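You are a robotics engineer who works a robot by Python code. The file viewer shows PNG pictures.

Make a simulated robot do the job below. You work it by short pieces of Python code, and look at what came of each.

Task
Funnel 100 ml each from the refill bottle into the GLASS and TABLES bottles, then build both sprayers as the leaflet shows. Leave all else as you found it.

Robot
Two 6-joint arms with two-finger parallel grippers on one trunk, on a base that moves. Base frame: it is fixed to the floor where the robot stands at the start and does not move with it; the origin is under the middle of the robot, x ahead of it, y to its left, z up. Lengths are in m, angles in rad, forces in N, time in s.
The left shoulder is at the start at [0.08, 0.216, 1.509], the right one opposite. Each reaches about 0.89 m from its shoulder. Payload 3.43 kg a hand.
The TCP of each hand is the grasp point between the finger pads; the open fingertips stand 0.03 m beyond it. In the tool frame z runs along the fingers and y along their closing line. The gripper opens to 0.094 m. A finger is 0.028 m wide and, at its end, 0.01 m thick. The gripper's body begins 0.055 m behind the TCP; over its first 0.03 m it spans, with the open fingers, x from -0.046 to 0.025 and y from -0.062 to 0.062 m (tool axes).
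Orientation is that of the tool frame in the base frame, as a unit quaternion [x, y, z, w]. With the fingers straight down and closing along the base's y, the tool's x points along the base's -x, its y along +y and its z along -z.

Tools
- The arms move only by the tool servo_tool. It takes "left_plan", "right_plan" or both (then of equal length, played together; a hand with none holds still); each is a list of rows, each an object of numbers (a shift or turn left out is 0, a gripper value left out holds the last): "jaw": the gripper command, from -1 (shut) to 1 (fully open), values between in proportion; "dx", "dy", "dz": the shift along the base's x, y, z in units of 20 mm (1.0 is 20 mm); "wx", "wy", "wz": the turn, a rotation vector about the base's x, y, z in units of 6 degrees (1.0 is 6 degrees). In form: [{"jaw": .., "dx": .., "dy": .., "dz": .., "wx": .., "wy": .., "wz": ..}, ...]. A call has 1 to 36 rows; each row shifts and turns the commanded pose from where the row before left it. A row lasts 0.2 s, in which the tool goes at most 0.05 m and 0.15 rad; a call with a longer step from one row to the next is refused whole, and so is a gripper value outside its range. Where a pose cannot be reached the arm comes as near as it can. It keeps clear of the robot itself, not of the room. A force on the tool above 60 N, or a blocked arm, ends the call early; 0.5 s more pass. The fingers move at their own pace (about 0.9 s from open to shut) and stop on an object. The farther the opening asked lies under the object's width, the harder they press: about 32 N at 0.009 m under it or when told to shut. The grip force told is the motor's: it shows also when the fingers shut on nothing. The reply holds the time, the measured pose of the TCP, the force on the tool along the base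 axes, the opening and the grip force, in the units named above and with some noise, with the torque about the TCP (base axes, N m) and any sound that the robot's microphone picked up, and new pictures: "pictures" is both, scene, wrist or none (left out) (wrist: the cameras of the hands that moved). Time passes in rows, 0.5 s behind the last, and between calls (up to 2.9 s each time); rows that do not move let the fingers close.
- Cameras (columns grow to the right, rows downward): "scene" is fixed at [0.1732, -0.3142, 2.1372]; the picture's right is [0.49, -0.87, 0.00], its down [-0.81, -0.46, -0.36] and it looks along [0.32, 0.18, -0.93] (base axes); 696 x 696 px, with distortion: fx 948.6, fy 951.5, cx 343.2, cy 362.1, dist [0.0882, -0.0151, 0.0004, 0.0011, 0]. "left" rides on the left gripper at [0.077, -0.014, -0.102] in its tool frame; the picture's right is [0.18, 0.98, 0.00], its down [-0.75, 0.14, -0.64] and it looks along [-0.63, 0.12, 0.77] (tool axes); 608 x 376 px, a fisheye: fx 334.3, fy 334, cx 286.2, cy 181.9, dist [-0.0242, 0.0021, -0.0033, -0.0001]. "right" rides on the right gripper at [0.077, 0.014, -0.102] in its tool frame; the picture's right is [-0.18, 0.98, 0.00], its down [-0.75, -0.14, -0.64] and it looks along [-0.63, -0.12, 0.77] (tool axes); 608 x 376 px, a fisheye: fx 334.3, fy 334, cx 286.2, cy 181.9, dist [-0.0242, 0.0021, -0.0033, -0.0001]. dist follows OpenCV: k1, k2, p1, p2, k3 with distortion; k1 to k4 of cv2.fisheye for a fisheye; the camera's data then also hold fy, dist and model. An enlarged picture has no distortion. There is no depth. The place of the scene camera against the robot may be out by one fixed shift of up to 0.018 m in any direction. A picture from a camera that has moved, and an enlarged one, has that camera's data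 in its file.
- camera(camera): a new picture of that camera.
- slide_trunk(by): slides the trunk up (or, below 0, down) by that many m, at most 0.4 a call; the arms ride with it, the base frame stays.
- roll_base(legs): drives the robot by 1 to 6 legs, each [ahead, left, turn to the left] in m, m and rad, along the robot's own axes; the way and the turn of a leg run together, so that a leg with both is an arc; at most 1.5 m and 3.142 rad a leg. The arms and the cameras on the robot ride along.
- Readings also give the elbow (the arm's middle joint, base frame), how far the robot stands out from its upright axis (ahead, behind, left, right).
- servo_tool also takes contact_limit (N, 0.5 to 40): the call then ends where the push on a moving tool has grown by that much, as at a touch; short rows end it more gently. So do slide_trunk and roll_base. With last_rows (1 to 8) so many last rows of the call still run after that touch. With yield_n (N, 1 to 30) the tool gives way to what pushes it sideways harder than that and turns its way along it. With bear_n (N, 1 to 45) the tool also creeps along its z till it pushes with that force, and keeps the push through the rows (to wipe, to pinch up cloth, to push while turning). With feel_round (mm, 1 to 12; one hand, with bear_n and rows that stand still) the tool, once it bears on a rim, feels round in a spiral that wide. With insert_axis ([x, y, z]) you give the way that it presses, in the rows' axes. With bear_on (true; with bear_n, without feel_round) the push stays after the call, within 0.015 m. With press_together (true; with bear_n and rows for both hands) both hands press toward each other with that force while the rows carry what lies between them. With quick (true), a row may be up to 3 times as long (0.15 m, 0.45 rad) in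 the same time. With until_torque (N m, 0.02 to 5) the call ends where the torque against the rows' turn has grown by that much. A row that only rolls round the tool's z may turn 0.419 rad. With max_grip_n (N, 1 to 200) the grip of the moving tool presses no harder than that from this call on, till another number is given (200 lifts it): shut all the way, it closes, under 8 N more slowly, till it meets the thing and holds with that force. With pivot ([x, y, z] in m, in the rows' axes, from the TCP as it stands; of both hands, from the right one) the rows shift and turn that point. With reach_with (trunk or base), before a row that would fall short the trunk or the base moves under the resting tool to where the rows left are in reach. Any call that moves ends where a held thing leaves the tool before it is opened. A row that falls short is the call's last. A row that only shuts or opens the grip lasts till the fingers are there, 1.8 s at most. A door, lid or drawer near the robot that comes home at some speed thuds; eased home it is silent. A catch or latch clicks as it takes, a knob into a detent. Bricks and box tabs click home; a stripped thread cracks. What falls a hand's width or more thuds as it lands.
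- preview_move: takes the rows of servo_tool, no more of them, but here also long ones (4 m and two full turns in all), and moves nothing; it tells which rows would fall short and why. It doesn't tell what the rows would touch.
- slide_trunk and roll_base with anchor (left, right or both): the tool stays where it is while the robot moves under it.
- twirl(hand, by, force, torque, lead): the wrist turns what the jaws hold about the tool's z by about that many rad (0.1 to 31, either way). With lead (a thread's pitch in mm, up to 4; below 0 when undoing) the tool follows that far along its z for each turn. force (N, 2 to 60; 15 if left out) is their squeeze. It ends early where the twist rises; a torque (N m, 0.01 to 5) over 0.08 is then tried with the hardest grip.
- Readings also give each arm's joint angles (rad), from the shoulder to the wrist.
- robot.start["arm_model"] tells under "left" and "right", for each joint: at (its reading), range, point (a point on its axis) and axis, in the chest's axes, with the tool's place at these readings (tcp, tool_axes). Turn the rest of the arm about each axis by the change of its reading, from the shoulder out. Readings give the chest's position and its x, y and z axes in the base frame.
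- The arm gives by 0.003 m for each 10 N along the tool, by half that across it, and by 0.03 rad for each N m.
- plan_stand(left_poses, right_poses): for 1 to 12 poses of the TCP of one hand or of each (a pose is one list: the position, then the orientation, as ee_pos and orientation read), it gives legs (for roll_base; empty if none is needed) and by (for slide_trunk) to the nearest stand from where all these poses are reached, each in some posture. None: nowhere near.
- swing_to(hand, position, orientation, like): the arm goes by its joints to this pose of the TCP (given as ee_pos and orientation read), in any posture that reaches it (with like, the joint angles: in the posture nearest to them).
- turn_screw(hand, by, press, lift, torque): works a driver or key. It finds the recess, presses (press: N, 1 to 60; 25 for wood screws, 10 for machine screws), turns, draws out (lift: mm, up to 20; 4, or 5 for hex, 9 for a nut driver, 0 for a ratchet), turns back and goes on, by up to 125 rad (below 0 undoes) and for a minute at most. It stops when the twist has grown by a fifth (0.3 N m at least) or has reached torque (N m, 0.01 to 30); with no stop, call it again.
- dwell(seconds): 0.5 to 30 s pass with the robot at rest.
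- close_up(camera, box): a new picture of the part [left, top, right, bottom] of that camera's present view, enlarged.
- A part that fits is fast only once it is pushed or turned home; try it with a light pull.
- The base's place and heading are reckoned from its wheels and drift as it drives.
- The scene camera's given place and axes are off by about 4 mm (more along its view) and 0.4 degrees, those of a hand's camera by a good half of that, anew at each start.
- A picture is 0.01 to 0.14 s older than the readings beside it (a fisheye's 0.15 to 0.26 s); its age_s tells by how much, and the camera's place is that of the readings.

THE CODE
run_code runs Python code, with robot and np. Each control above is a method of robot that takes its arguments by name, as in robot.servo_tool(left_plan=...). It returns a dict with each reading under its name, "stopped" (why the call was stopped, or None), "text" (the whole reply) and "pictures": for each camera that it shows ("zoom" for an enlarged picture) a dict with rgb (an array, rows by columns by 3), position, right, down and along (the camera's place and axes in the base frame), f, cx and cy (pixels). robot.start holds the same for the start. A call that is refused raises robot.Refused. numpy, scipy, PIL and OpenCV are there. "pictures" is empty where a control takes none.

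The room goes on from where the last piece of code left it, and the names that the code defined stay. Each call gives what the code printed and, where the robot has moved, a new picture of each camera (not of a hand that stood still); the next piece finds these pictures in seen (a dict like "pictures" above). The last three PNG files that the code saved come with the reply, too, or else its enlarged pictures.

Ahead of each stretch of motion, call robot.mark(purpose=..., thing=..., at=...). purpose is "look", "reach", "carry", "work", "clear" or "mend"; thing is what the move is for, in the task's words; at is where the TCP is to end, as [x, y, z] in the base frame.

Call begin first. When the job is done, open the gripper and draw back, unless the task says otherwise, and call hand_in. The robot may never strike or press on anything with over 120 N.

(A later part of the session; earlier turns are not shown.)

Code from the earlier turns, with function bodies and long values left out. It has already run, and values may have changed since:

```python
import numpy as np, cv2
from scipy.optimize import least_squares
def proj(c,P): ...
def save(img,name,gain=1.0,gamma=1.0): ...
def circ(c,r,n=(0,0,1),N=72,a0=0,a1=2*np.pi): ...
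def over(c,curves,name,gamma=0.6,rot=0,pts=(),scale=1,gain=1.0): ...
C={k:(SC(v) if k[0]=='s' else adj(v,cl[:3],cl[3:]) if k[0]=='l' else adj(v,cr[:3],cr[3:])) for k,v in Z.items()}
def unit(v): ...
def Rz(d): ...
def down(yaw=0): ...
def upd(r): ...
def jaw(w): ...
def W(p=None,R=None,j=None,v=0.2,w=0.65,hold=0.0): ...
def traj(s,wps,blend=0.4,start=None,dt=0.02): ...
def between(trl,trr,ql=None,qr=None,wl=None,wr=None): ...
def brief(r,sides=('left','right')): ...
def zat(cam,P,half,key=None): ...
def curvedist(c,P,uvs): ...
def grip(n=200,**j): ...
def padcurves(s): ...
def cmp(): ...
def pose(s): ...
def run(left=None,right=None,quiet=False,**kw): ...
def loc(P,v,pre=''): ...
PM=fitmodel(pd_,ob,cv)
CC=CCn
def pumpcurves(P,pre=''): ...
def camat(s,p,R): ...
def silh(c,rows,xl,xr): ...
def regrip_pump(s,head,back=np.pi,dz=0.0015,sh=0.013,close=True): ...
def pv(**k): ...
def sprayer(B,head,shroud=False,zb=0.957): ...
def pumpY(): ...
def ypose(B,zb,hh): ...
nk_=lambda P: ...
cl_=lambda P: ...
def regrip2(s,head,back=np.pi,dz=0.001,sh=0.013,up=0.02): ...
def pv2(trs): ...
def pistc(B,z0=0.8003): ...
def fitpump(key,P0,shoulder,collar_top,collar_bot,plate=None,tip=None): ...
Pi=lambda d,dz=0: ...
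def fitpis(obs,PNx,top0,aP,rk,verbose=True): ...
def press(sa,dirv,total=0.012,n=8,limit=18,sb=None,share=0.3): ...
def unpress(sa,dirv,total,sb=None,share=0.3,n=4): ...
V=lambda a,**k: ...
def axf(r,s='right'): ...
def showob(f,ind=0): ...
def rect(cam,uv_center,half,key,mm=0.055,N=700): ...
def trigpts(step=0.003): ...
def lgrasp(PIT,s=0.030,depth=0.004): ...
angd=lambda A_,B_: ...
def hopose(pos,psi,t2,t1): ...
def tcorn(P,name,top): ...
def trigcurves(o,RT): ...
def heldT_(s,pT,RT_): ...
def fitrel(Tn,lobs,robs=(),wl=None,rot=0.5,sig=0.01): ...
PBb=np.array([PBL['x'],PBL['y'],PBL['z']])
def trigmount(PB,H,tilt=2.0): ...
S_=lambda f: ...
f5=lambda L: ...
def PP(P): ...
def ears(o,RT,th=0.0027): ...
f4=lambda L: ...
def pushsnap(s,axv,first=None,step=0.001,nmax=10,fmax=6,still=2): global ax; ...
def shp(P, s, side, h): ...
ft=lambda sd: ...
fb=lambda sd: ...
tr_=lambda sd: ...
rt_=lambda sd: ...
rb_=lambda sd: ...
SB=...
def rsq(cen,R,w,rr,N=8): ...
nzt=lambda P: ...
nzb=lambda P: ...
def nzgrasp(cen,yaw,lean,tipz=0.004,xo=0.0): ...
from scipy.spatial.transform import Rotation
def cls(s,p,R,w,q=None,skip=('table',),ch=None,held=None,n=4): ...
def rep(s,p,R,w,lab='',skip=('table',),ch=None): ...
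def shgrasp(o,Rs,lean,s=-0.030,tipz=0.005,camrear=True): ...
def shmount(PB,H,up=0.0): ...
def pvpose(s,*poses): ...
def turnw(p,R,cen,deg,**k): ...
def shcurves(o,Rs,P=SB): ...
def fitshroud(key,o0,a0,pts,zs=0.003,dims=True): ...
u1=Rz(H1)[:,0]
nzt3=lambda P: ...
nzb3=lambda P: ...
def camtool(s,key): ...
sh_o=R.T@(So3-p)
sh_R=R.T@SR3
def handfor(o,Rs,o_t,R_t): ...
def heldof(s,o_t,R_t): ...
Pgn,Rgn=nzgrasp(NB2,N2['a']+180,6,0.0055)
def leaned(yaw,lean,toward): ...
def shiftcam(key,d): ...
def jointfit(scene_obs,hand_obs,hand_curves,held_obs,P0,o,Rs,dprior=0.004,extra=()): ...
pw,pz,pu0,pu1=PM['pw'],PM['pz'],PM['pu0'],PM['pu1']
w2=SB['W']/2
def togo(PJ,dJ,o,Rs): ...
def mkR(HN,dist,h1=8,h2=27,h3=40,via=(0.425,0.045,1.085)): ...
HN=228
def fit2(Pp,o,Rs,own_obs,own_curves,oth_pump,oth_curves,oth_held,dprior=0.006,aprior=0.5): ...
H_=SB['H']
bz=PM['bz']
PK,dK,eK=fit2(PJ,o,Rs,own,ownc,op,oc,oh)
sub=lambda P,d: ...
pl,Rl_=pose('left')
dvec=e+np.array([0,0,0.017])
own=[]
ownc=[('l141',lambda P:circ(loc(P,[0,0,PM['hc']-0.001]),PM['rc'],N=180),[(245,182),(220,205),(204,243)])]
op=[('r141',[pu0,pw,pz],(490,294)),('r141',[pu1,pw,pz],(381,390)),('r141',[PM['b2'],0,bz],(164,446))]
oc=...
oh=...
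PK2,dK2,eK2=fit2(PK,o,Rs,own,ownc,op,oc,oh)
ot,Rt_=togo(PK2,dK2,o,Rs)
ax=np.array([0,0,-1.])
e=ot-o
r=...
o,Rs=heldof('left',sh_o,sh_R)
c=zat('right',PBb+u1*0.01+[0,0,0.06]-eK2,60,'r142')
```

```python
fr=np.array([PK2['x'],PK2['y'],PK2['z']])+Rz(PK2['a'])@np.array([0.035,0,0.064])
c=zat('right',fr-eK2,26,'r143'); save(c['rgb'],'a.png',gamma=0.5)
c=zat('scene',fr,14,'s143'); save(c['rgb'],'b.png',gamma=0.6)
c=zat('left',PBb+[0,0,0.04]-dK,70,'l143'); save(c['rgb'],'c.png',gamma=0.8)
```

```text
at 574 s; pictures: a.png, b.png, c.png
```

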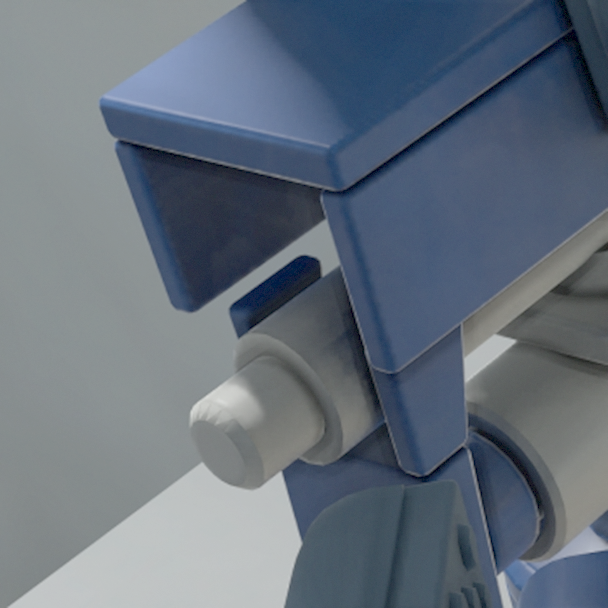

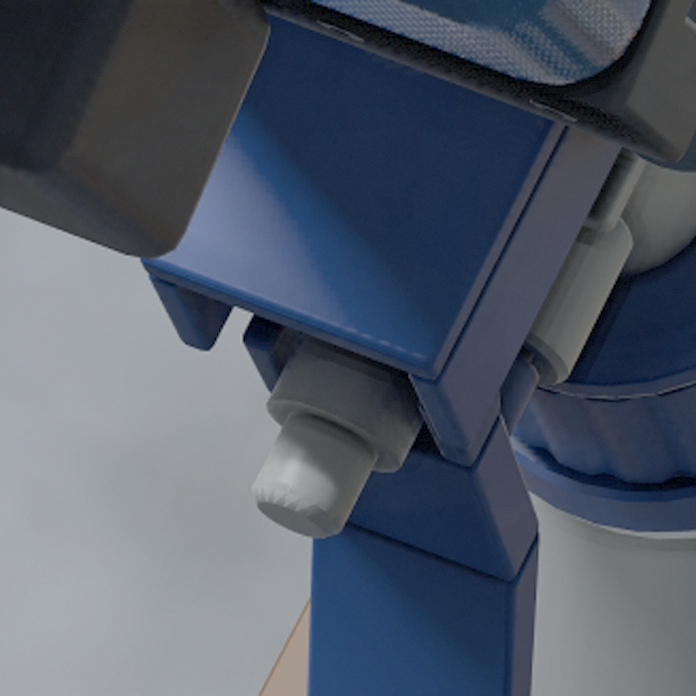

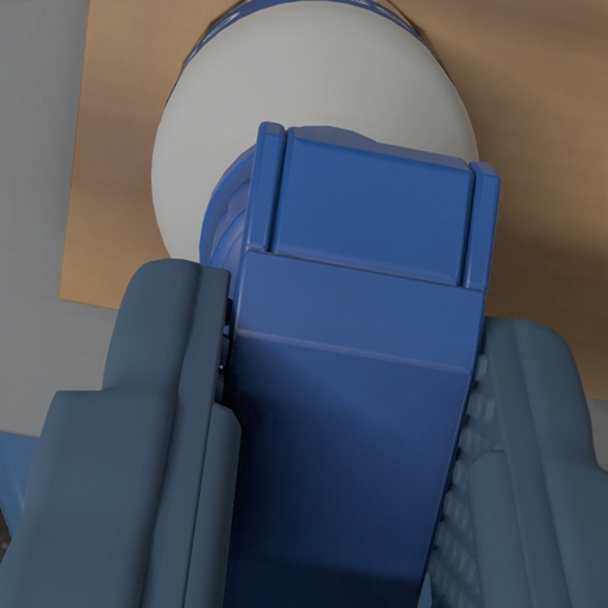

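```python
def fit3(Pp,views,tilt=3.0):
    "views: key->(pump pts, pump curves, shroud pts). Shroud pose relative to its seat; each camera may shift."
    keys=list(views)
    def sho(x):
        ot,Rt_=shmount(np.array([Pp['x'],Pp['y'],Pp['z']]),Pp['a']); return ot+Rt_@x[:3],Rt_@Rotation.from_rotvec(np.radians([0,x[3],x[4]])).as_matrix()
    def res(x,lab=None):
        o_,R_=sho(x); out=[]
        for i,k in enumerate(keys):
            e=x[5+3*i:8+3*i]; pp,pc,sp=views[k]
            for v,uv in pp: out+=list((proj(C[k],loc(Pp,v)-e)[0]-uv)/3)
            for fn,uvs in pc: out+=list(curvedist(C[k],fn(Pp)-e,uvs)/3)
            for v,uv in sp: out+=list((proj(C[k],o_+R_@np.array(v)-e)[0]-uv)/3)
        if lab is not None: lab.append(np.round(np.array(out)*3).astype(int).tolist())
        return np.r_[out,x[3]/tilt,x[4]/0.7,x[5:]/0.004]
    s=least_squares(res,np.r_[0,0,0.014,0,0,np.zeros(3*len(keys))],loss='soft_l1',x_scale=[.001]*3+[1,1]+[.001]*3*len(keys)); lab=[]; res(s.x,lab)
    sd=np.sqrt(np.diag(np.linalg.inv(s.jac.T@s.jac))); print('shroud off its seat (u,v,z)',np.round(s.x[:3]*1000,1),'sd',np.round(sd[:3]*1000,1),'pitch,yaw',np.round(s.x[3:5],1),np.round(sd[3:5],1),'cams',np.round(s.x[5:]*1000,1)); print(lab); return s.x
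shc=lambda P:circ(loc(P,[PM['b1'],0,bz]),PM['rb'],Rz(P['a'])[:,0],N=90); wi=0.0103
x=fit3(PK2,{'r143':([([PM['b2'],0,bz],(218,454))],[(shc,[(235,352),(255,333),(300,360),(333,408),(341,448),(322,465)])],[([0,-w2,H_],(98,99)),([0,w2,H_],(333,151)),([0,-w2,0],(171,309)),([0,-wi,0],(195,314)),([0,wi,0],(368,369)),([0,w2,0],(394,377))]),
 's143':([([PM['b2'],0,bz],(298,511))],[(shc,[(267,402),(300,399),(350,418),(392,455),(397,468)])],[([0,-w2,H_],(140,259)),([0,w2,H_],(434,376)),([0,-w2,0],(184,345)),([0,-wi,0],(209,353)),([0,wi,0],(442,459)),([0,w2,0],(470,469))]),
 'r142':([([pu0,pw,pz],(510,309)),([PM['b2'],0,bz],(128,484))],[],[([-SB['L'],w2,0],(556,192)),([0,-w2,H_],(49,267)),([0,w2,H_],(200,297))])})
```

```text
shroud off its seat (u,v,z) [ 0.1  0.1 14.9] sd [0.3 0.3 0.4] pitch,yaw [-0.  -0.5] [0.4 0.4] cams [ 4.2 -0.1 -2.1  0.8  0.4 -1.2  3.7  0.2 -2.4]
[[4, -4, -1, 2, -1, -1, 1, 2, -2, -2, -7, 0, 3, 2, 0, 3, 1, 1, -1, 1, -5, 2, 0, 1, 2, -4, 1, 0, 2, -4, -5, 2, 2, 6, 5, 0, -14, 1, -13, -3, 5, 3, 1, 1, 1, 1, -5, -3, -2]]
at 574 s; pictures: none, as the robot has not moved
```

```python
v1=Rz(PK2['a'])[:,1]
r=upd(robot.servo_tool(left_plan=[V(v1*0.001+[0,0,0.0003]),{},V(ax*0.002),V(ax*0.003),V(ax*0.004),V(ax*0.003),{},{},{}],contact_limit=3)); brief(r,('left',)); print(axf(r),r.get('heard'))
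o,Rs=heldof('left',sh_o,sh_R); togo(PK2,dK2,o,Rs)
c=zat('right',PBb+u1*0.01+[0,0,0.06]-eK2,60,'r144'); save(c['rgb'],'b.png',gamma=0.6)
c=zat('scene',fr,14,'s144'); save(c['rgb'],'c.png',gamma=0.6)
```

```text
left p [0.4838 0.1334 1.0602] F [0.9, -0.1, 0.3] T [0.02, 0.08, 0.0] w 0.026 g 7.7 q [-0.36 -0.23  0.    2.3  -0.1  -1.9  -2.69]
t 574.9 stopped: stopped in row 4 (left hand): the force on the tool changed by as much as was asked; the commanded pose now lies on the row's line, as far along as the tool got | left joints allow a turn about the tool's z of: [0.175, -5.585] / stopped in row 4 (left hand): the force on the tool changed by as much as was asked; the commanded pose now lies on the row's line, as far along as the tool got | chest [0.1303, -0.0008, 1.5042]
0.1 None
to go (u,v,z) mm [ -0.2  -1.1 -15. ] rot deg [-0.21 -0.14  0.15]
at 575 s; pictures: scene, b.png, c.png
```

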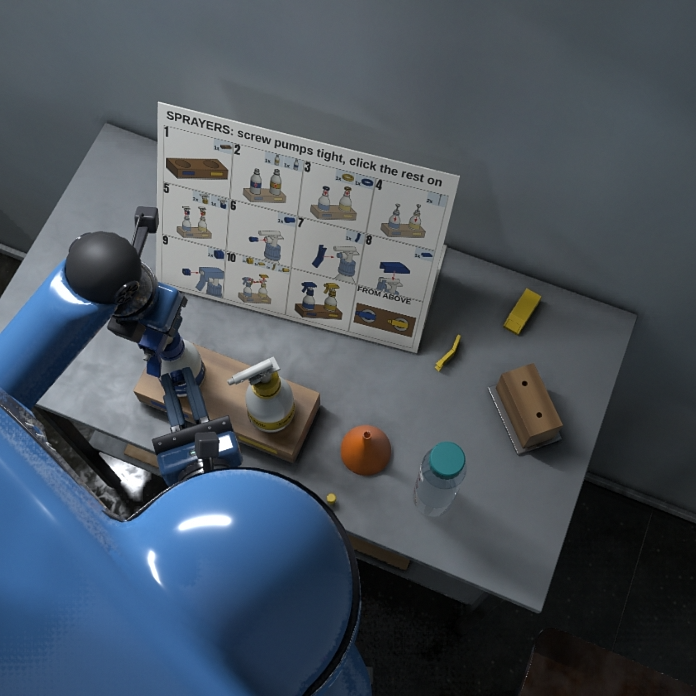

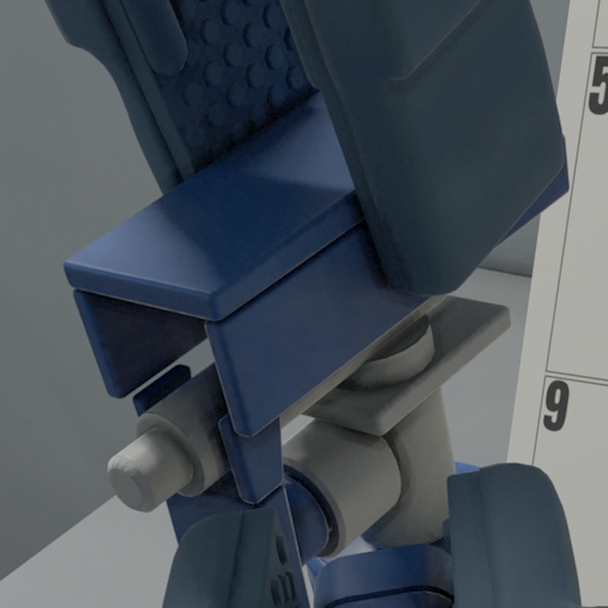

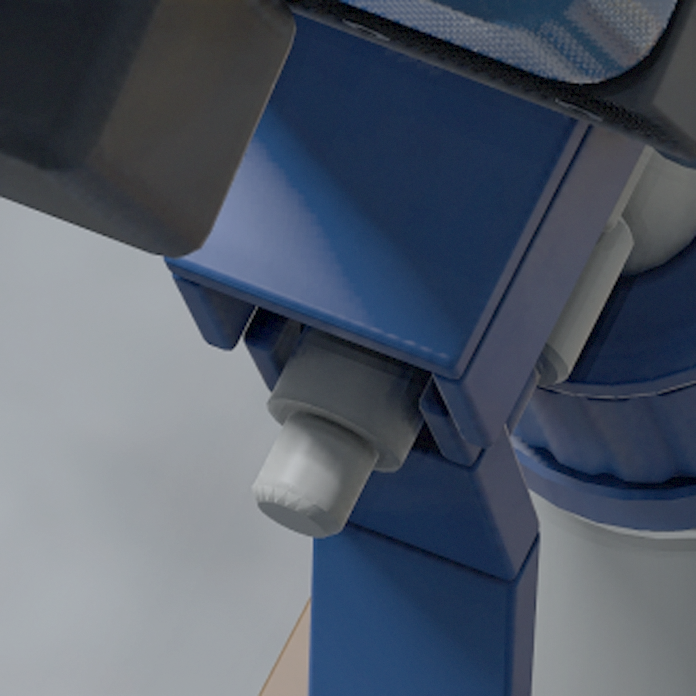

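```python
robot.mark(purpose='mend',thing='blue shroud: centre over the ears',at=list(map(float,pose('left')[0]-v1*0.0009)))
r=upd(robot.servo_tool(left_plan=[V(-v1*0.0009+[0,0,0.0005]),{},{},{}])); brief(r,('left',))
c=zat('scene',fr,14,'s145'); save(c['rgb'],'a.png',gamma=0.5)
c=zat('right',fr-eK2,26,'r145'); save(c['rgb'],'b.png',gamma=0.5)
```

```text
left p [0.4831 0.1362 1.0613] F [0.4, -0.2, -0.3] T [0.04, 0.0, -0.02] w 0.026 g 8.3 q [-0.35 -0.24  0.    2.3  -0.1  -1.89 -2.7 ]
t 575.7 stopped: None | left joints allow a turn about the tool's z of: [0.175, -5.585] | chest [0.1303, -0.0008, 1.5043]
at 576 s; pictures: scene, a.png, b.png
```

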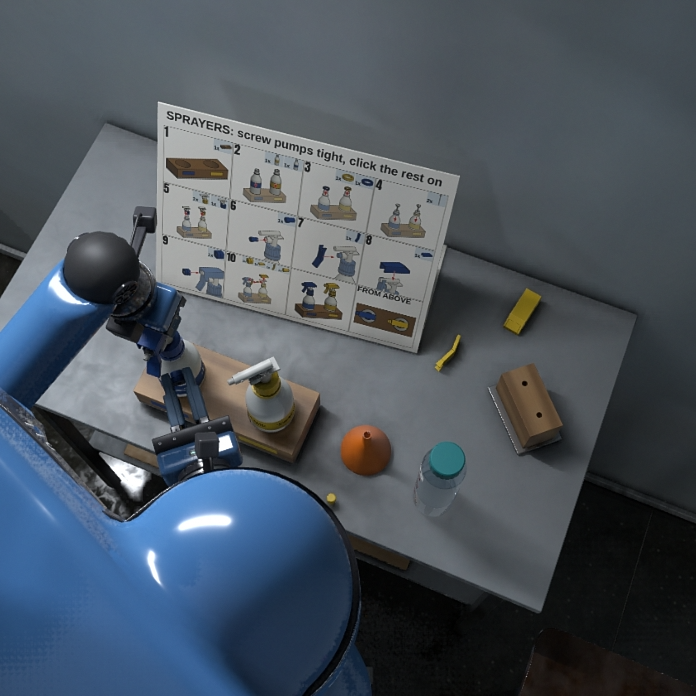

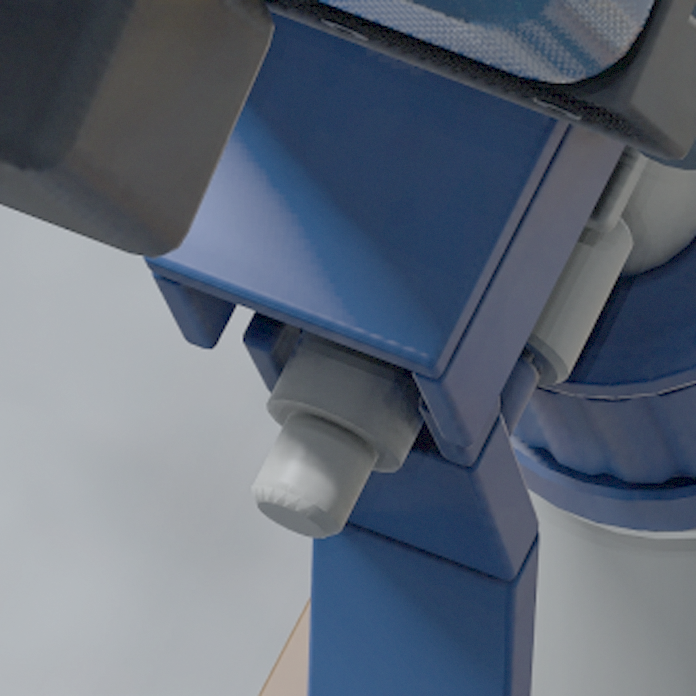

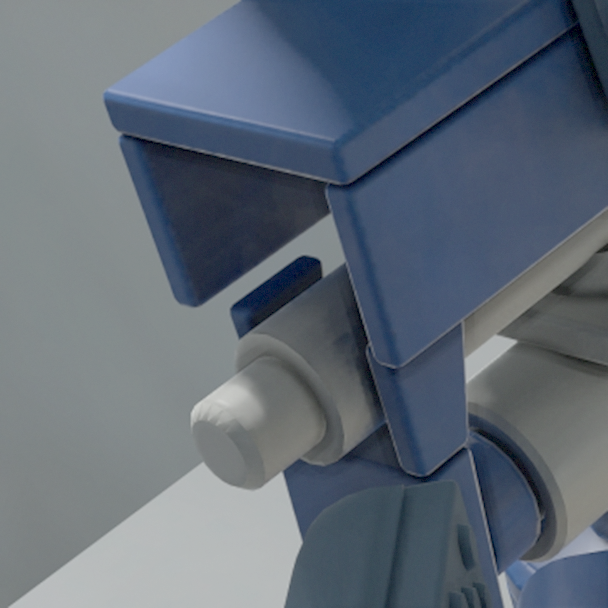

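```python
robot.mark(purpose='work',thing='blue shroud: click onto the pump',at=list(map(float,pose('left')[0]+ax*0.0155)))
r=upd(robot.servo_tool(left_plan=[V(ax*0.0013),V(ax*0.0013),{},{},{}])); brief(r,('left',)); print(axf(r),r.get('heard'),r.get('left_mean force'),r.get('left_wrist_torque'))
c=zat('scene',fr,14,'s146'); save(c['rgb'],'a.png',gamma=0.5)
c=zat('right',fr-eK2,26,'r146'); save(c['rgb'],'b.png',gamma=0.5)
```

```text
left p [0.4822 0.1341 1.0592] F [-0.7, 0.0, -0.6] T [-0.01, 0.0, 0.04] w 0.026 g 8.0 q [-0.35 -0.24  0.    2.3  -0.1  -1.89 -2.7 ]
t 576.8 stopped: None | left joints allow a turn about the tool's z of: [0.175, -5.585] | chest [0.1304, -0.0008, 1.5043]
0.05 None [-0.39, -0.32, -0.06] [-0.01, 0.0, 0.04]
at 577 s; pictures: scene, a.png, b.png
```

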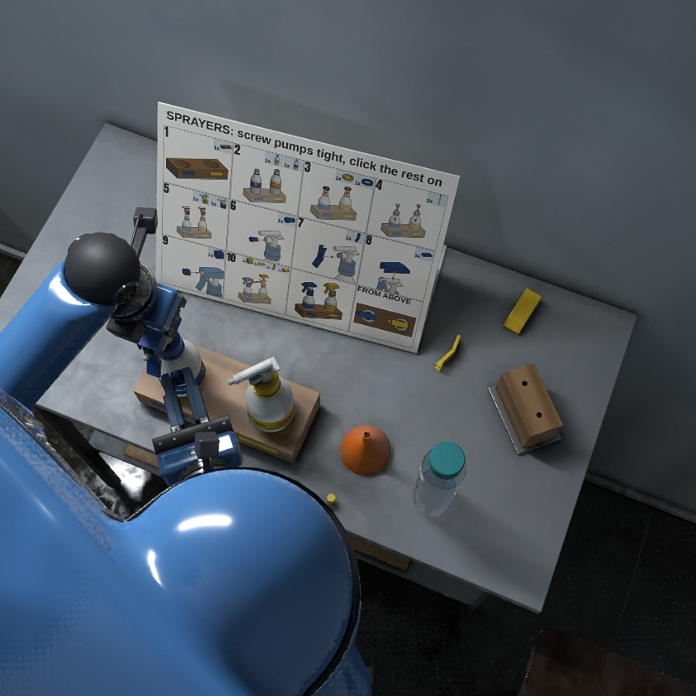

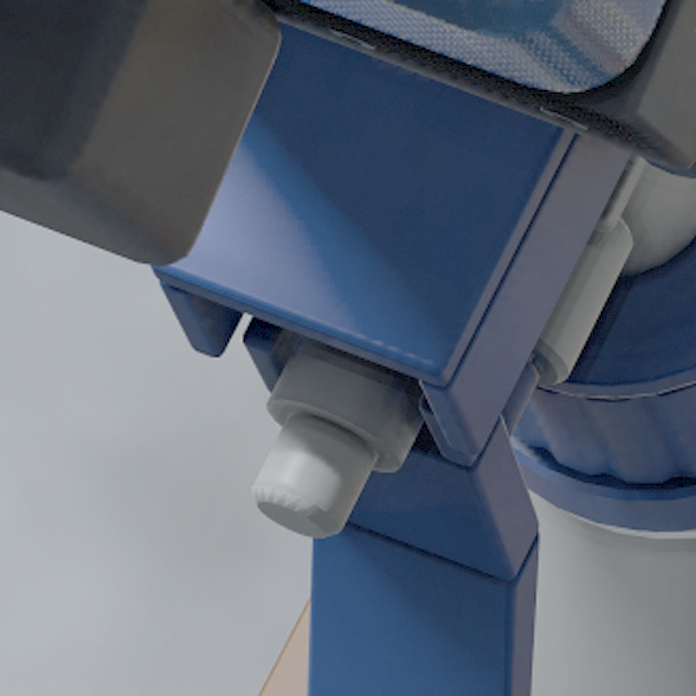

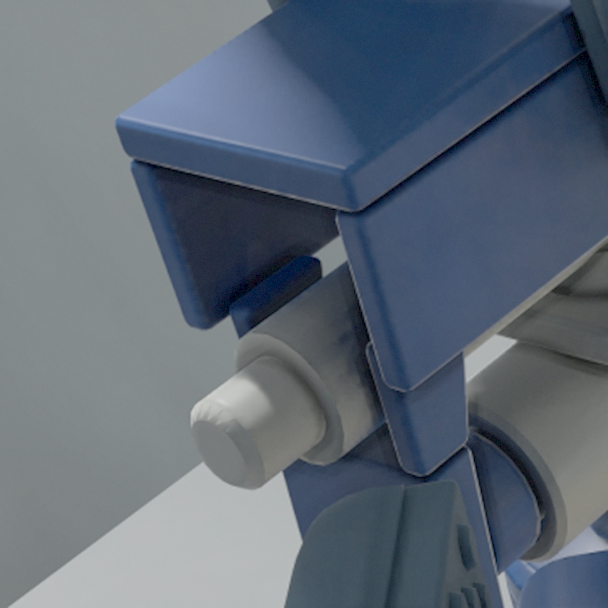

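```python
r=upd(robot.servo_tool(left_plan=[V(ax*0.003),V(ax*0.004),V(ax*0.003),{},{},{}],contact_limit=4)); brief(r,('left',)); print(axf(r),r.get('heard'),r.get('left_mean force'))
if not r['stopped'] and not r.get('heard'):
    r=pushsnap('left',ax,step=0.0012,nmax=5,fmax=5)
c=zat('right',PBb+u1*0.01+[0,0,0.06]-eK2,60,'r147'); save(c['rgb'],'b.png',gamma=0.6)
c=zat('scene',fr,14,'s147'); save(c['rgb'],'c.png',gamma=0.6)
```

```text
left p [0.4819 0.1347 1.0499] F [0.6, 0.2, 3.5] T [-0.01, 0.0, -0.01] w 0.026 g 8.3 q [-0.35 -0.25  0.    2.27 -0.1  -1.85 -2.69]
t 578.2 stopped: None | left joints allow a turn about the tool's z of: [0.175, -5.585] | chest [0.1299, -0.0008, 1.5061]
0.31 None [-0.22, -0.09, 3.06]
left p [0.4813 0.1359 1.0488] F [-0.8, 0.7, 4.2] T [0.02, -0.01, -0.01] w 0.026 g 8.1 q [-0.35 -0.25  0.    2.27 -0.1  -1.85 -2.69]
t 579.1 stopped: None | left joints allow a turn about the tool's z of: [0.175, -5.585] / heard: snap | chest [0.1297, -0.0008, 1.5061]
0 tot 1.2 ax -0.06 snap
at 579 s; pictures: scene, left, b.png, c.png
```

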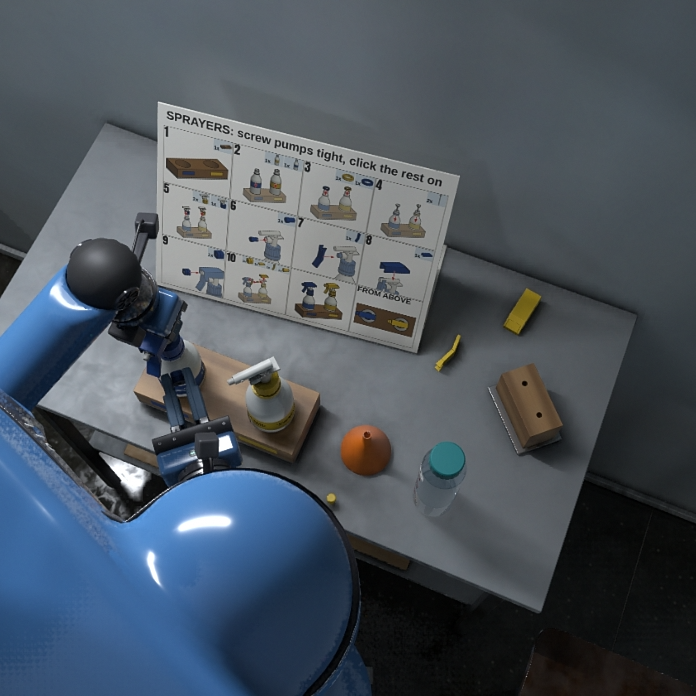

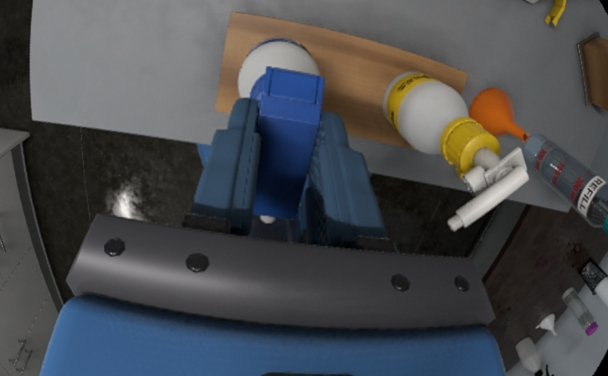

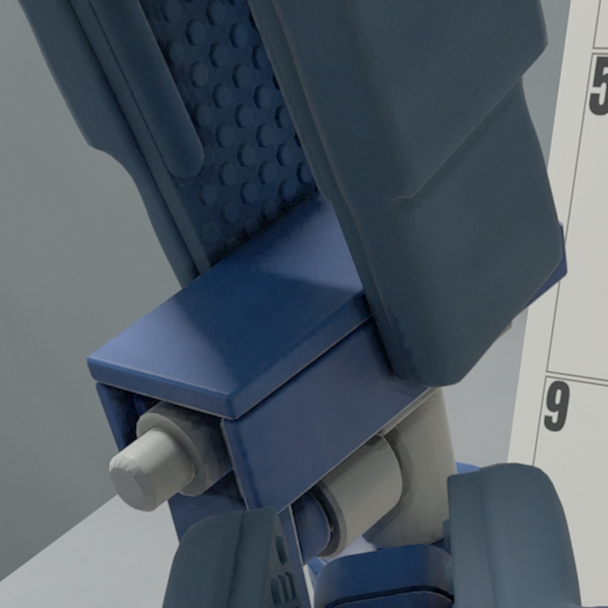

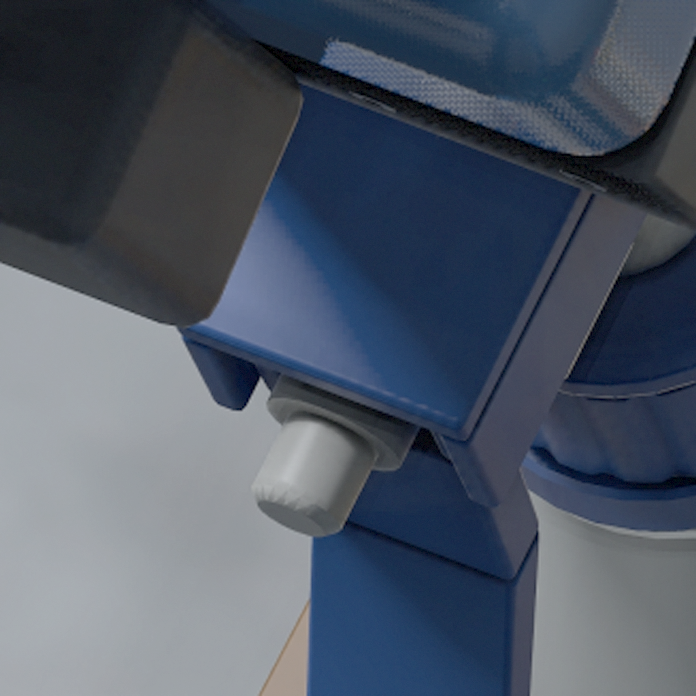

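```python
def pushsnap(s,axv,first=None,step=0.001,nmax=10,fmax=6,still=2):
    a=unit(axv); tot=0
    for i in range(nmax):
        d=a*step+(first if (i==0 and first is not None) else 0); tot+=step
        r=upd(robot.servo_tool(**{s+'_plan':[V(d)]+[{}]*(still+1)})); Fm_=np.array(r[s+'_mean force']); f=-Fm_@a
        print(i,'tot',round(tot*1000,1),'push',round(f,2),Fm_,r.get('heard'),r['stopped'])
        if r.get('heard') or abs(f)>fmax: break
    return r
robot.mark(purpose='work',thing='blue shroud: light pull check',at=list(map(float,pose('left')[0]+[0,0,0.002])))
r=pushsnap('left',[0,0,1],step=0.002,nmax=1,still=3)
c=zat('right',PBb+u1*0.01+[0,0,0.06]-eK2,60,'r148'); save(c['rgb'],'b.png',gamma=0.6)
```

```text
0 tot 2.0 push -0.99 [0.08 0.37 0.99] None None
at 580 s; pictures: scene, b.png
```

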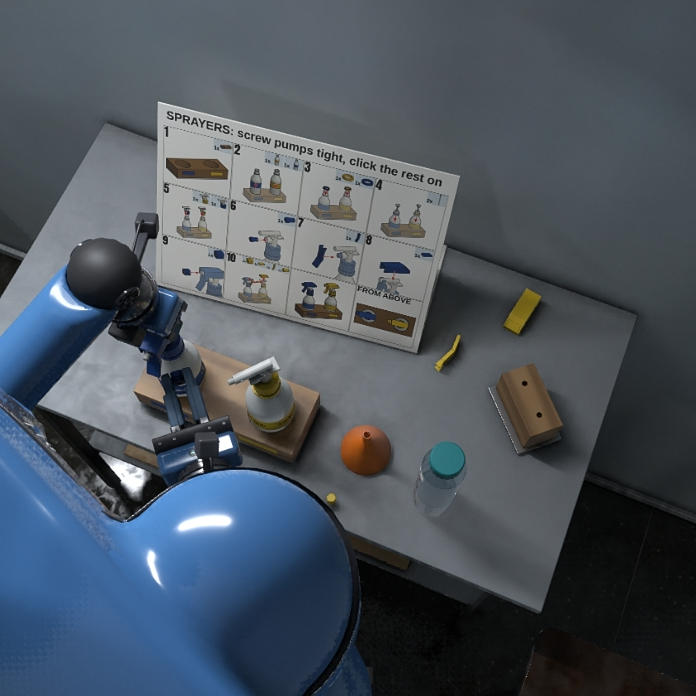

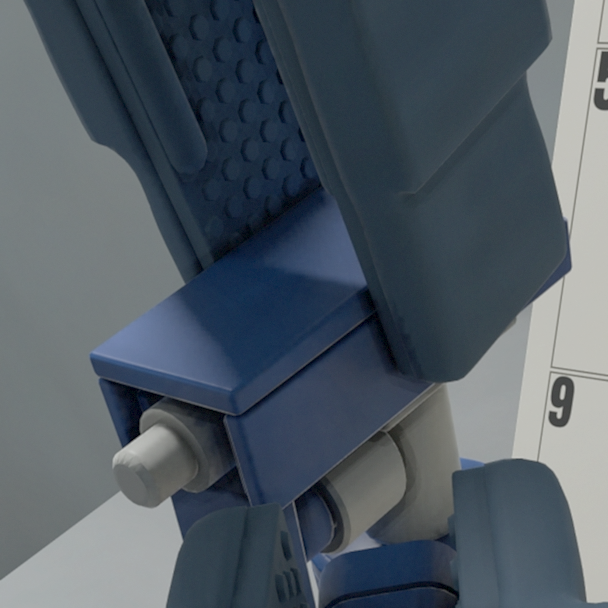

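```python
r=pushsnap('left',[0,0,1],step=0.0013,nmax=1,still=3)
c=zat('right',PBb+u1*0.01+[0,0,0.06]-eK2,60,'r149'); save(c['rgb'],'b.png',gamma=0.6)
```

```text
0 tot 1.3 push 2.01 [-0.24  0.02 -2.01] None None
at 581 s; pictures: scene, b.png
```

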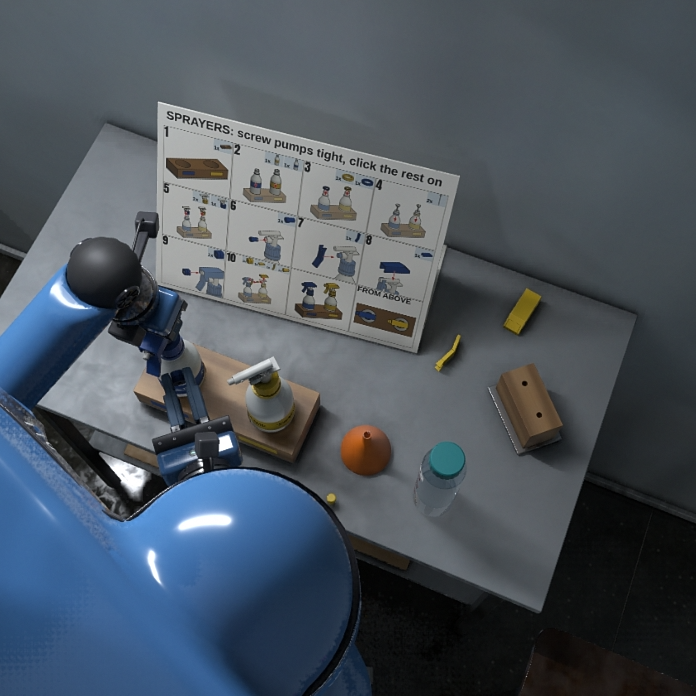

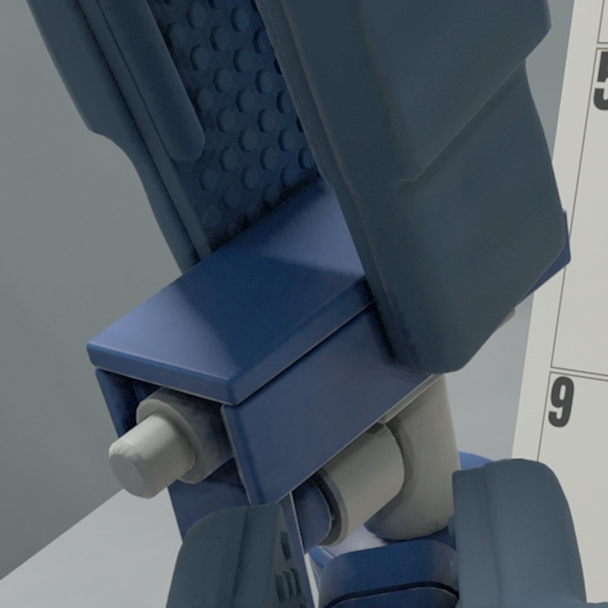

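```python
PBk=np.array([PK2['x'],PK2['y'],PK2['z']])-dK2; Hk=PK2['a']
Rcl=down(Hk); Pcl=PBk+[0,0,0.035]+Rcl[:,0]*0.003
robot.mark(purpose='clear',thing='blue shroud',at=list(map(float,pose('left')[0])))
r=upd(robot.servo_tool(left_plan=[V([0,0,-0.0013])])); r=grip(n=200,left=jaw(0.054)); print(r.get('heard'))
pl,Rl_=pose('left')
trl=traj('left',[W(Pcl,Rcl,v=0.08,w=0.3,hold=0.4)]); pr,Rr=pose('right')
between(trl,[(pr,Rr,-1.0)]*len(trl),wr=0.016); print(pv(left=trl))
robot.mark(purpose='reach',thing='blue pump collar (counter-hold)',at=list(map(float,Pcl)))
r=run(left=trl); print(r.get('heard'))
c=zat('left',PBk+[0,0,0.035],80,'l150'); Pk_=dict(x=PBk[0],y=PBk[1],z=PBk[2],a=Hk); over(c,pumpcurves(Pk_)[::4]+shcurves(*shmount(PBk,Hk,0.001))+padcurves('left'),'a.png')
```

```text
left p [0.4815 0.1369 1.0504] F [0.2, 0.0, -0.5] T [0.01, 0.01, 0.0] w 0.0542 g 0.1 q [-0.35 -0.25  0.    2.27 -0.1  -1.85 -2.69]
t 582.9 stopped: None | left joints allow a turn about the tool's z of: [0.175, -5.585] | chest [0.1301, -0.0007, 1.5061]
None
   between arms (np.float64(0.0243), 6, 'body', 'fing')
ok
left p [0.4927 0.1353 0.9953] F [-0.4, 0.0, 0.2] T [0.03, 0.03, -0.01] w 0.0542 g 0.0 q [-0.28 -0.16  0.    2.03 -0.   -1.87 -2.72]
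t 584.6 stopped: None | left joints allow a turn about the tool's z of: [0.175, -5.585] | chest [0.1302, -0.0008, 1.5061]
   left err mm [ 3.  -0.6 -1.4] deg [0.34 0.11 0.03]
None
at 585 s; pictures: scene, left, a.png
```

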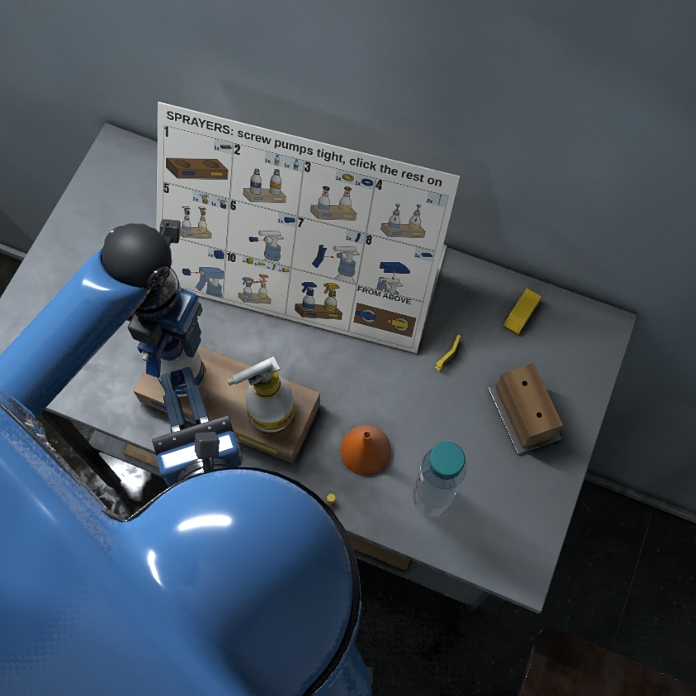

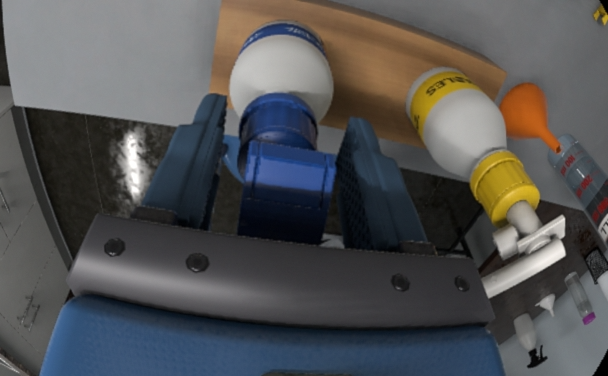

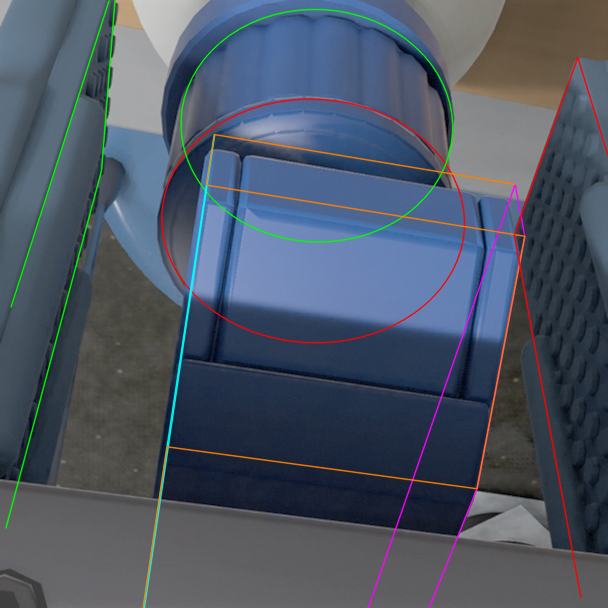

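```python
def camtoolpose(s,key):
    "tool pose implied by a picture's own camera data"
    c=C[key]; now=CC(robot.camera(camera=s)['pictures'][s],s); p,R=pose(s)
    return p+(np.array(c['position'])-np.array(now['position'])),R
p,R=pose('left'); colt=R.T@(PBk-p); print(np.round(colt*1000,1), np.round(np.array(C['l150']['position'])-(p+R@np.array([0.077,-0.014,-0.102])),4))
d=R@(colt-np.array([-0.003,0,0.035])+np.array([-0.0005,-0.0003,0])); print(np.round(d*1000,1))
r=upd(robot.servo_tool(left_plan=[V(d/2,jaw=float(jaw(0.048))),V(d/2,jaw=float(jaw(0.043)))])); 
r=grip(n=15,left=-1); print(r.get('heard'))
p,R=pose('left'); axp=p+R@np.array([-0.003,0,0])
trl=traj('left',[turnw(p,R,axp,HN-Hk,w=0.5,hold=0.4)],blend=0); pr,Rr=pose('right'); between(trl,[(pr,Rr,-1.0)]*len(trl),wl=0.035,wr=0.016); print(pv(left=trl))
```

```text
[-5.9 -0.9 33.7] [0.0019 0.0004 0.0002]
[-3.5  0.7  1.4]
left p [0.4881 0.1358 0.9957] F [0.3, 0.3, 1.3] T [-0.02, 0.0, -0.01] w 0.0351 g 15.8 q [-0.28 -0.17  0.    2.04 -0.   -1.88 -2.72]
t 586.7 stopped: None | left joints allow a turn about the tool's z of: [0.175, -5.585] | chest [0.1301, -0.0007, 1.5061]
None
   between arms (np.float64(0.0226), 0, 'body', 'fing')
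ok
at 587 s; pictures: scene, left
```

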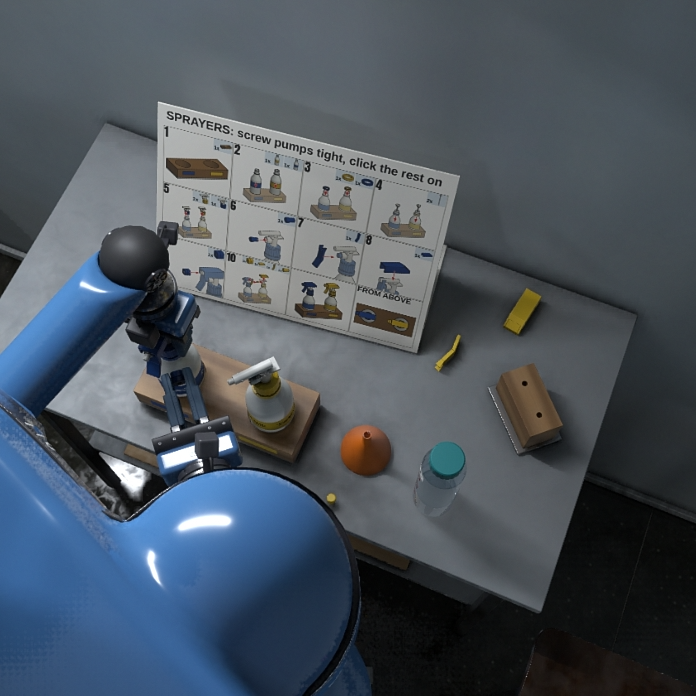

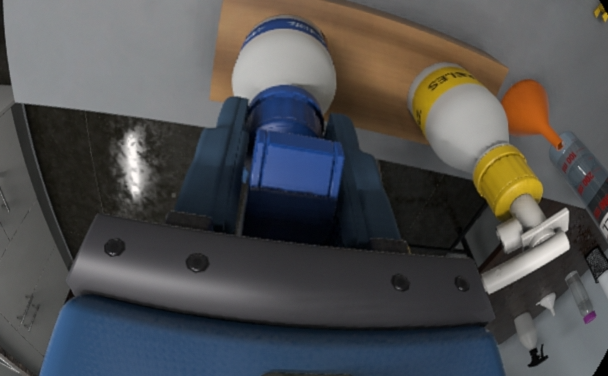

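```python
robot.mark(purpose='work',thing='blue sprayer: turn toward the nozzle',at=list(map(float,trl[-1][0])))
r=run(left=trl); print(r.get('heard'))
uN=Rz(HN)[:,0]; PN_=dict(x=PK2['x'],y=PK2['y'],z=PK2['z'],a=HN); tipW=loc(PN_,[0.047,0,bz])
c=zat('right',tipW+uN*0.012-eK2,36,'r151'); save(c['rgb'],'a.png',gamma=0.6)
over(c,[shc(sub(PN_,eK2)),circ(loc(sub(PN_,eK2),[PM['b2'],0,bz]),0.004,uN)]+shcurves(*shmount(np.array([PK2['x'],PK2['y'],PK2['z']])-eK2,HN,0.001)),'b.png')
c=zat('scene',tipW+uN*0.012,24,'s151'); save(c['rgb'],'c.png',gamma=0.6)
```

```text
left p [0.4877 0.1391 0.9962] F [-0.4, 0.7, 0.6] T [0.04, 0.05, 0.03] w 0.0349 g 15.2 q [-0.27 -0.18  0.    2.05  0.   -1.87 -2.04]
t 588.6 stopped: None | left joints allow a turn about the tool's z of: [0.873, -4.887] | chest [0.1301, -0.0007, 1.5061]
   left err mm [ 1.1  0.5 -0.7] deg [-0.18 -0.3  -0.05]
None
at 589 s; pictures: scene, left, a.png, b.png, c.png
```

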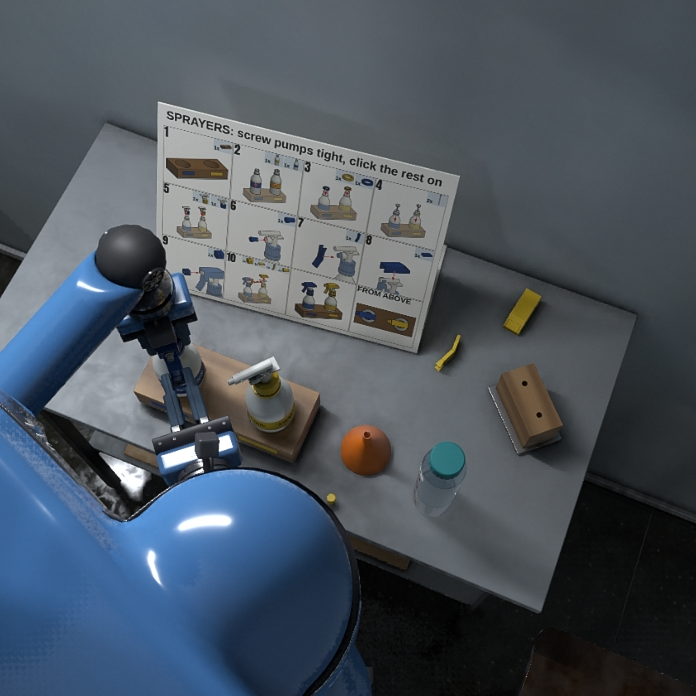

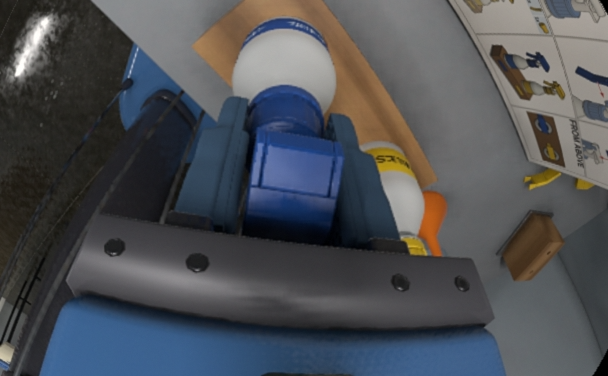

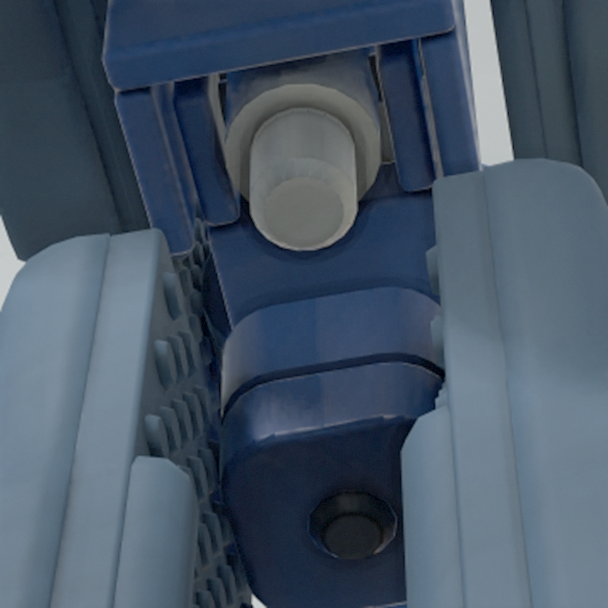

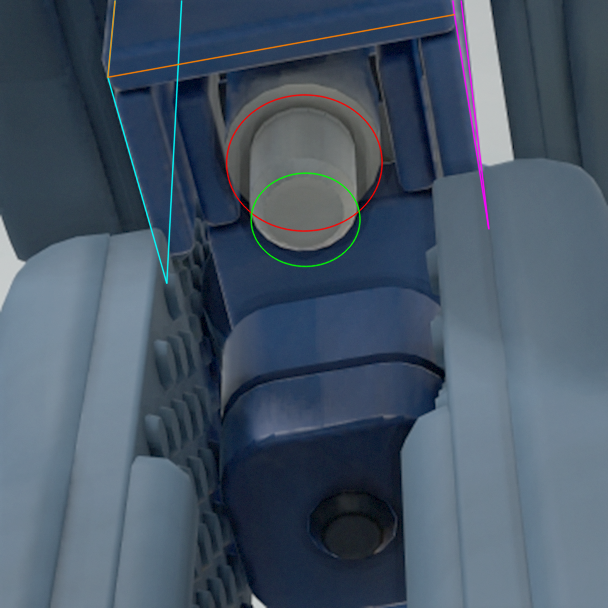

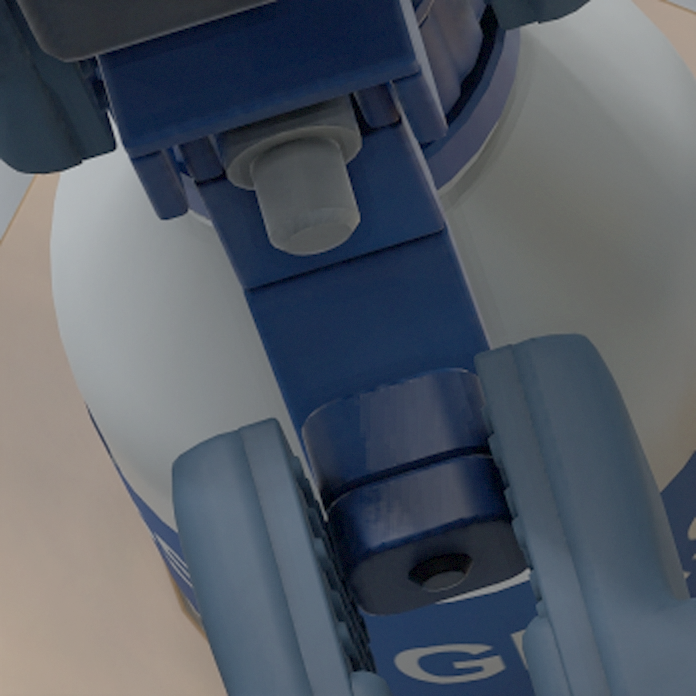

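```python
NW,NR_,NHh=0.016,0.0044,0.0139
def nzframe(Pp,x):
    "rear-face centre and frame (cols: side, up, front) of the nozzle; x=(u,v,z,pitch,yaw,roll)"
    Rp=Rz(Pp['a']); cen=loc(Pp,[PM['b1'],0,bz])+Rp@x[:3]; Rn=Rp@Rotation.from_rotvec(np.radians([x[5],x[3],x[4]])).as_matrix()
    return cen,Rn[:,[1,2,0]]
def nzcurves(cen,Rn): return [rsq(cen,Rn,NW,NR_),rsq(cen+Rn[:,2]*NHh,Rn,NW,NR_)]
def fitnoz(Pp,views,x0,rs=1.2):
    keys=list(views)
    def res(x,lab=None):
        cen,Rn=nzframe(Pp,x); out=[]; cvn=nzcurves(cen,Rn)
        for i,k in enumerate(keys):
            e=x[7+3*i:10+3*i]; v=views[k]
            for q,uv in v.get('pump',[]): out+=list((proj(C[k],loc(Pp,q)-e)[0]-uv)/2.5)
            for fn,uvs in v.get('pc',[]): out+=list(curvedist(C[k],fn(Pp)-e,uvs)/2.5)
            if v.get('rear'): out+=list(curvedist(C[k],cvn[0]-e,v['rear'])/2.5)
            if v.get('front'): out+=list(curvedist(C[k],cvn[1]-e,v['front'])/2.5)
            if v.get('ori'): out+=list((proj(C[k],cen+Rn[:,2]*(NHh+x[6])-e)[0]-v['ori'])/2.5)
        if lab is not None: lab.append(np.round(np.array(out)*2.5).astype(int).tolist())
        return np.r_[out,(x[3:6]-x0[3:6])/rs,(x[6]-0.0015)/0.0007,x[7:]/0.004]
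    s=least_squares(res,np.r_[x0,0.0015,np.zeros(3*len(keys))],loss='soft_l1',x_scale=[.001]*3+[1,1,1,.001]+[.001]*3*len(keys)); lab=[]; res(s.x,lab)
    sd=np.sqrt(np.diag(np.linalg.inv(s.jac.T@s.jac))); print('nozzle rear from shoulder (u,v,z)',np.round(s.x[:3]*1000,1),'sd',np.round(sd[:3]*1000,1),'pitch,yaw,roll',np.round(s.x[3:6],1),np.round(sd[3:6],1),'ori',round(s.x[6]*1000,1),'cams',np.round(s.x[7:]*1000,1)); print(lab); return s.x
tipb=lambda P:circ(loc(P,[PM['b1'],0,bz]),0.004,Rz(P['a'])[:,0],N=90)
pr,Rr=pose('right'); axn=-(Rr@Rgn.T@np.array([0,0,-1.])); print('nozzle front dir',np.round(Rz(HN).T@axn,3))
xn=fitnoz(PN_,{'r151':dict(pump=[([PM['b2'],0,bz],(304,210))],pc=[(shc,[(303,84),(224,155),(381,150),(250,105),(355,102),(240,195),(370,182)]),(tipb,[(303,109),(262,128),(345,125)])],rear=[(222,365),(245,321),(320,297),(390,287),(425,296)],front=[(225,480),(255,443),(330,425),(400,415),(255,600)],ori=(352,536)),
 's151':dict(pump=[([PM['b2'],0,bz],(317,236))],pc=[(shc,[(226,168),(361,138),(290,127),(245,145),(340,124)]),(tipb,[(295,139),(257,165)])],rear=[(302,432),(315,408),(380,387),(445,369),(470,373)],front=[(375,614),(450,593),(520,573),(372,568),(430,548),(490,532)],ori=(444,580))},np.array([0.026,0,0,0,0,0]))
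cen,Rn=nzframe(PN_,xn)
for i,(k,nm) in enumerate((('r151','a.png'),('s151','b.png'))):
    e=xn[7+3*i:10+3*i]; over(C[k],[q-e for q in nzcurves(cen,Rn)+[shc(PN_),tipb(PN_),circ(loc(PN_,[PM['b2'],0,bz]),0.003,uN)]],nm)
```

```text
nozzle front dir [ 1.    -0.001  0.003]
nozzle rear from shoulder (u,v,z) [25.3  2.  -3.6] sd [0.4 0.2 0.4] pitch,yaw,roll [ 0.7  0.3 -0. ] [0.7 0.6 1.1] ori 1.5 cams [ 3.1 -0.2 -2.7  1.2  0.6 -3.1]
[[0, -1, 1, 2, 1, 0, 1, 2, -2, -1, -1, 1, 0, -4, 1, 0, 0, -4, -1, 2, 2, 2, 1, 0, -1, -3, 2, 1, 2, 3, 2, -2, -8, 0, 7, 4, 3, 0, 0, -4, 1, -14, -15, -16, 2, 0]]
at 589 s; pictures: a.png, b.png
```

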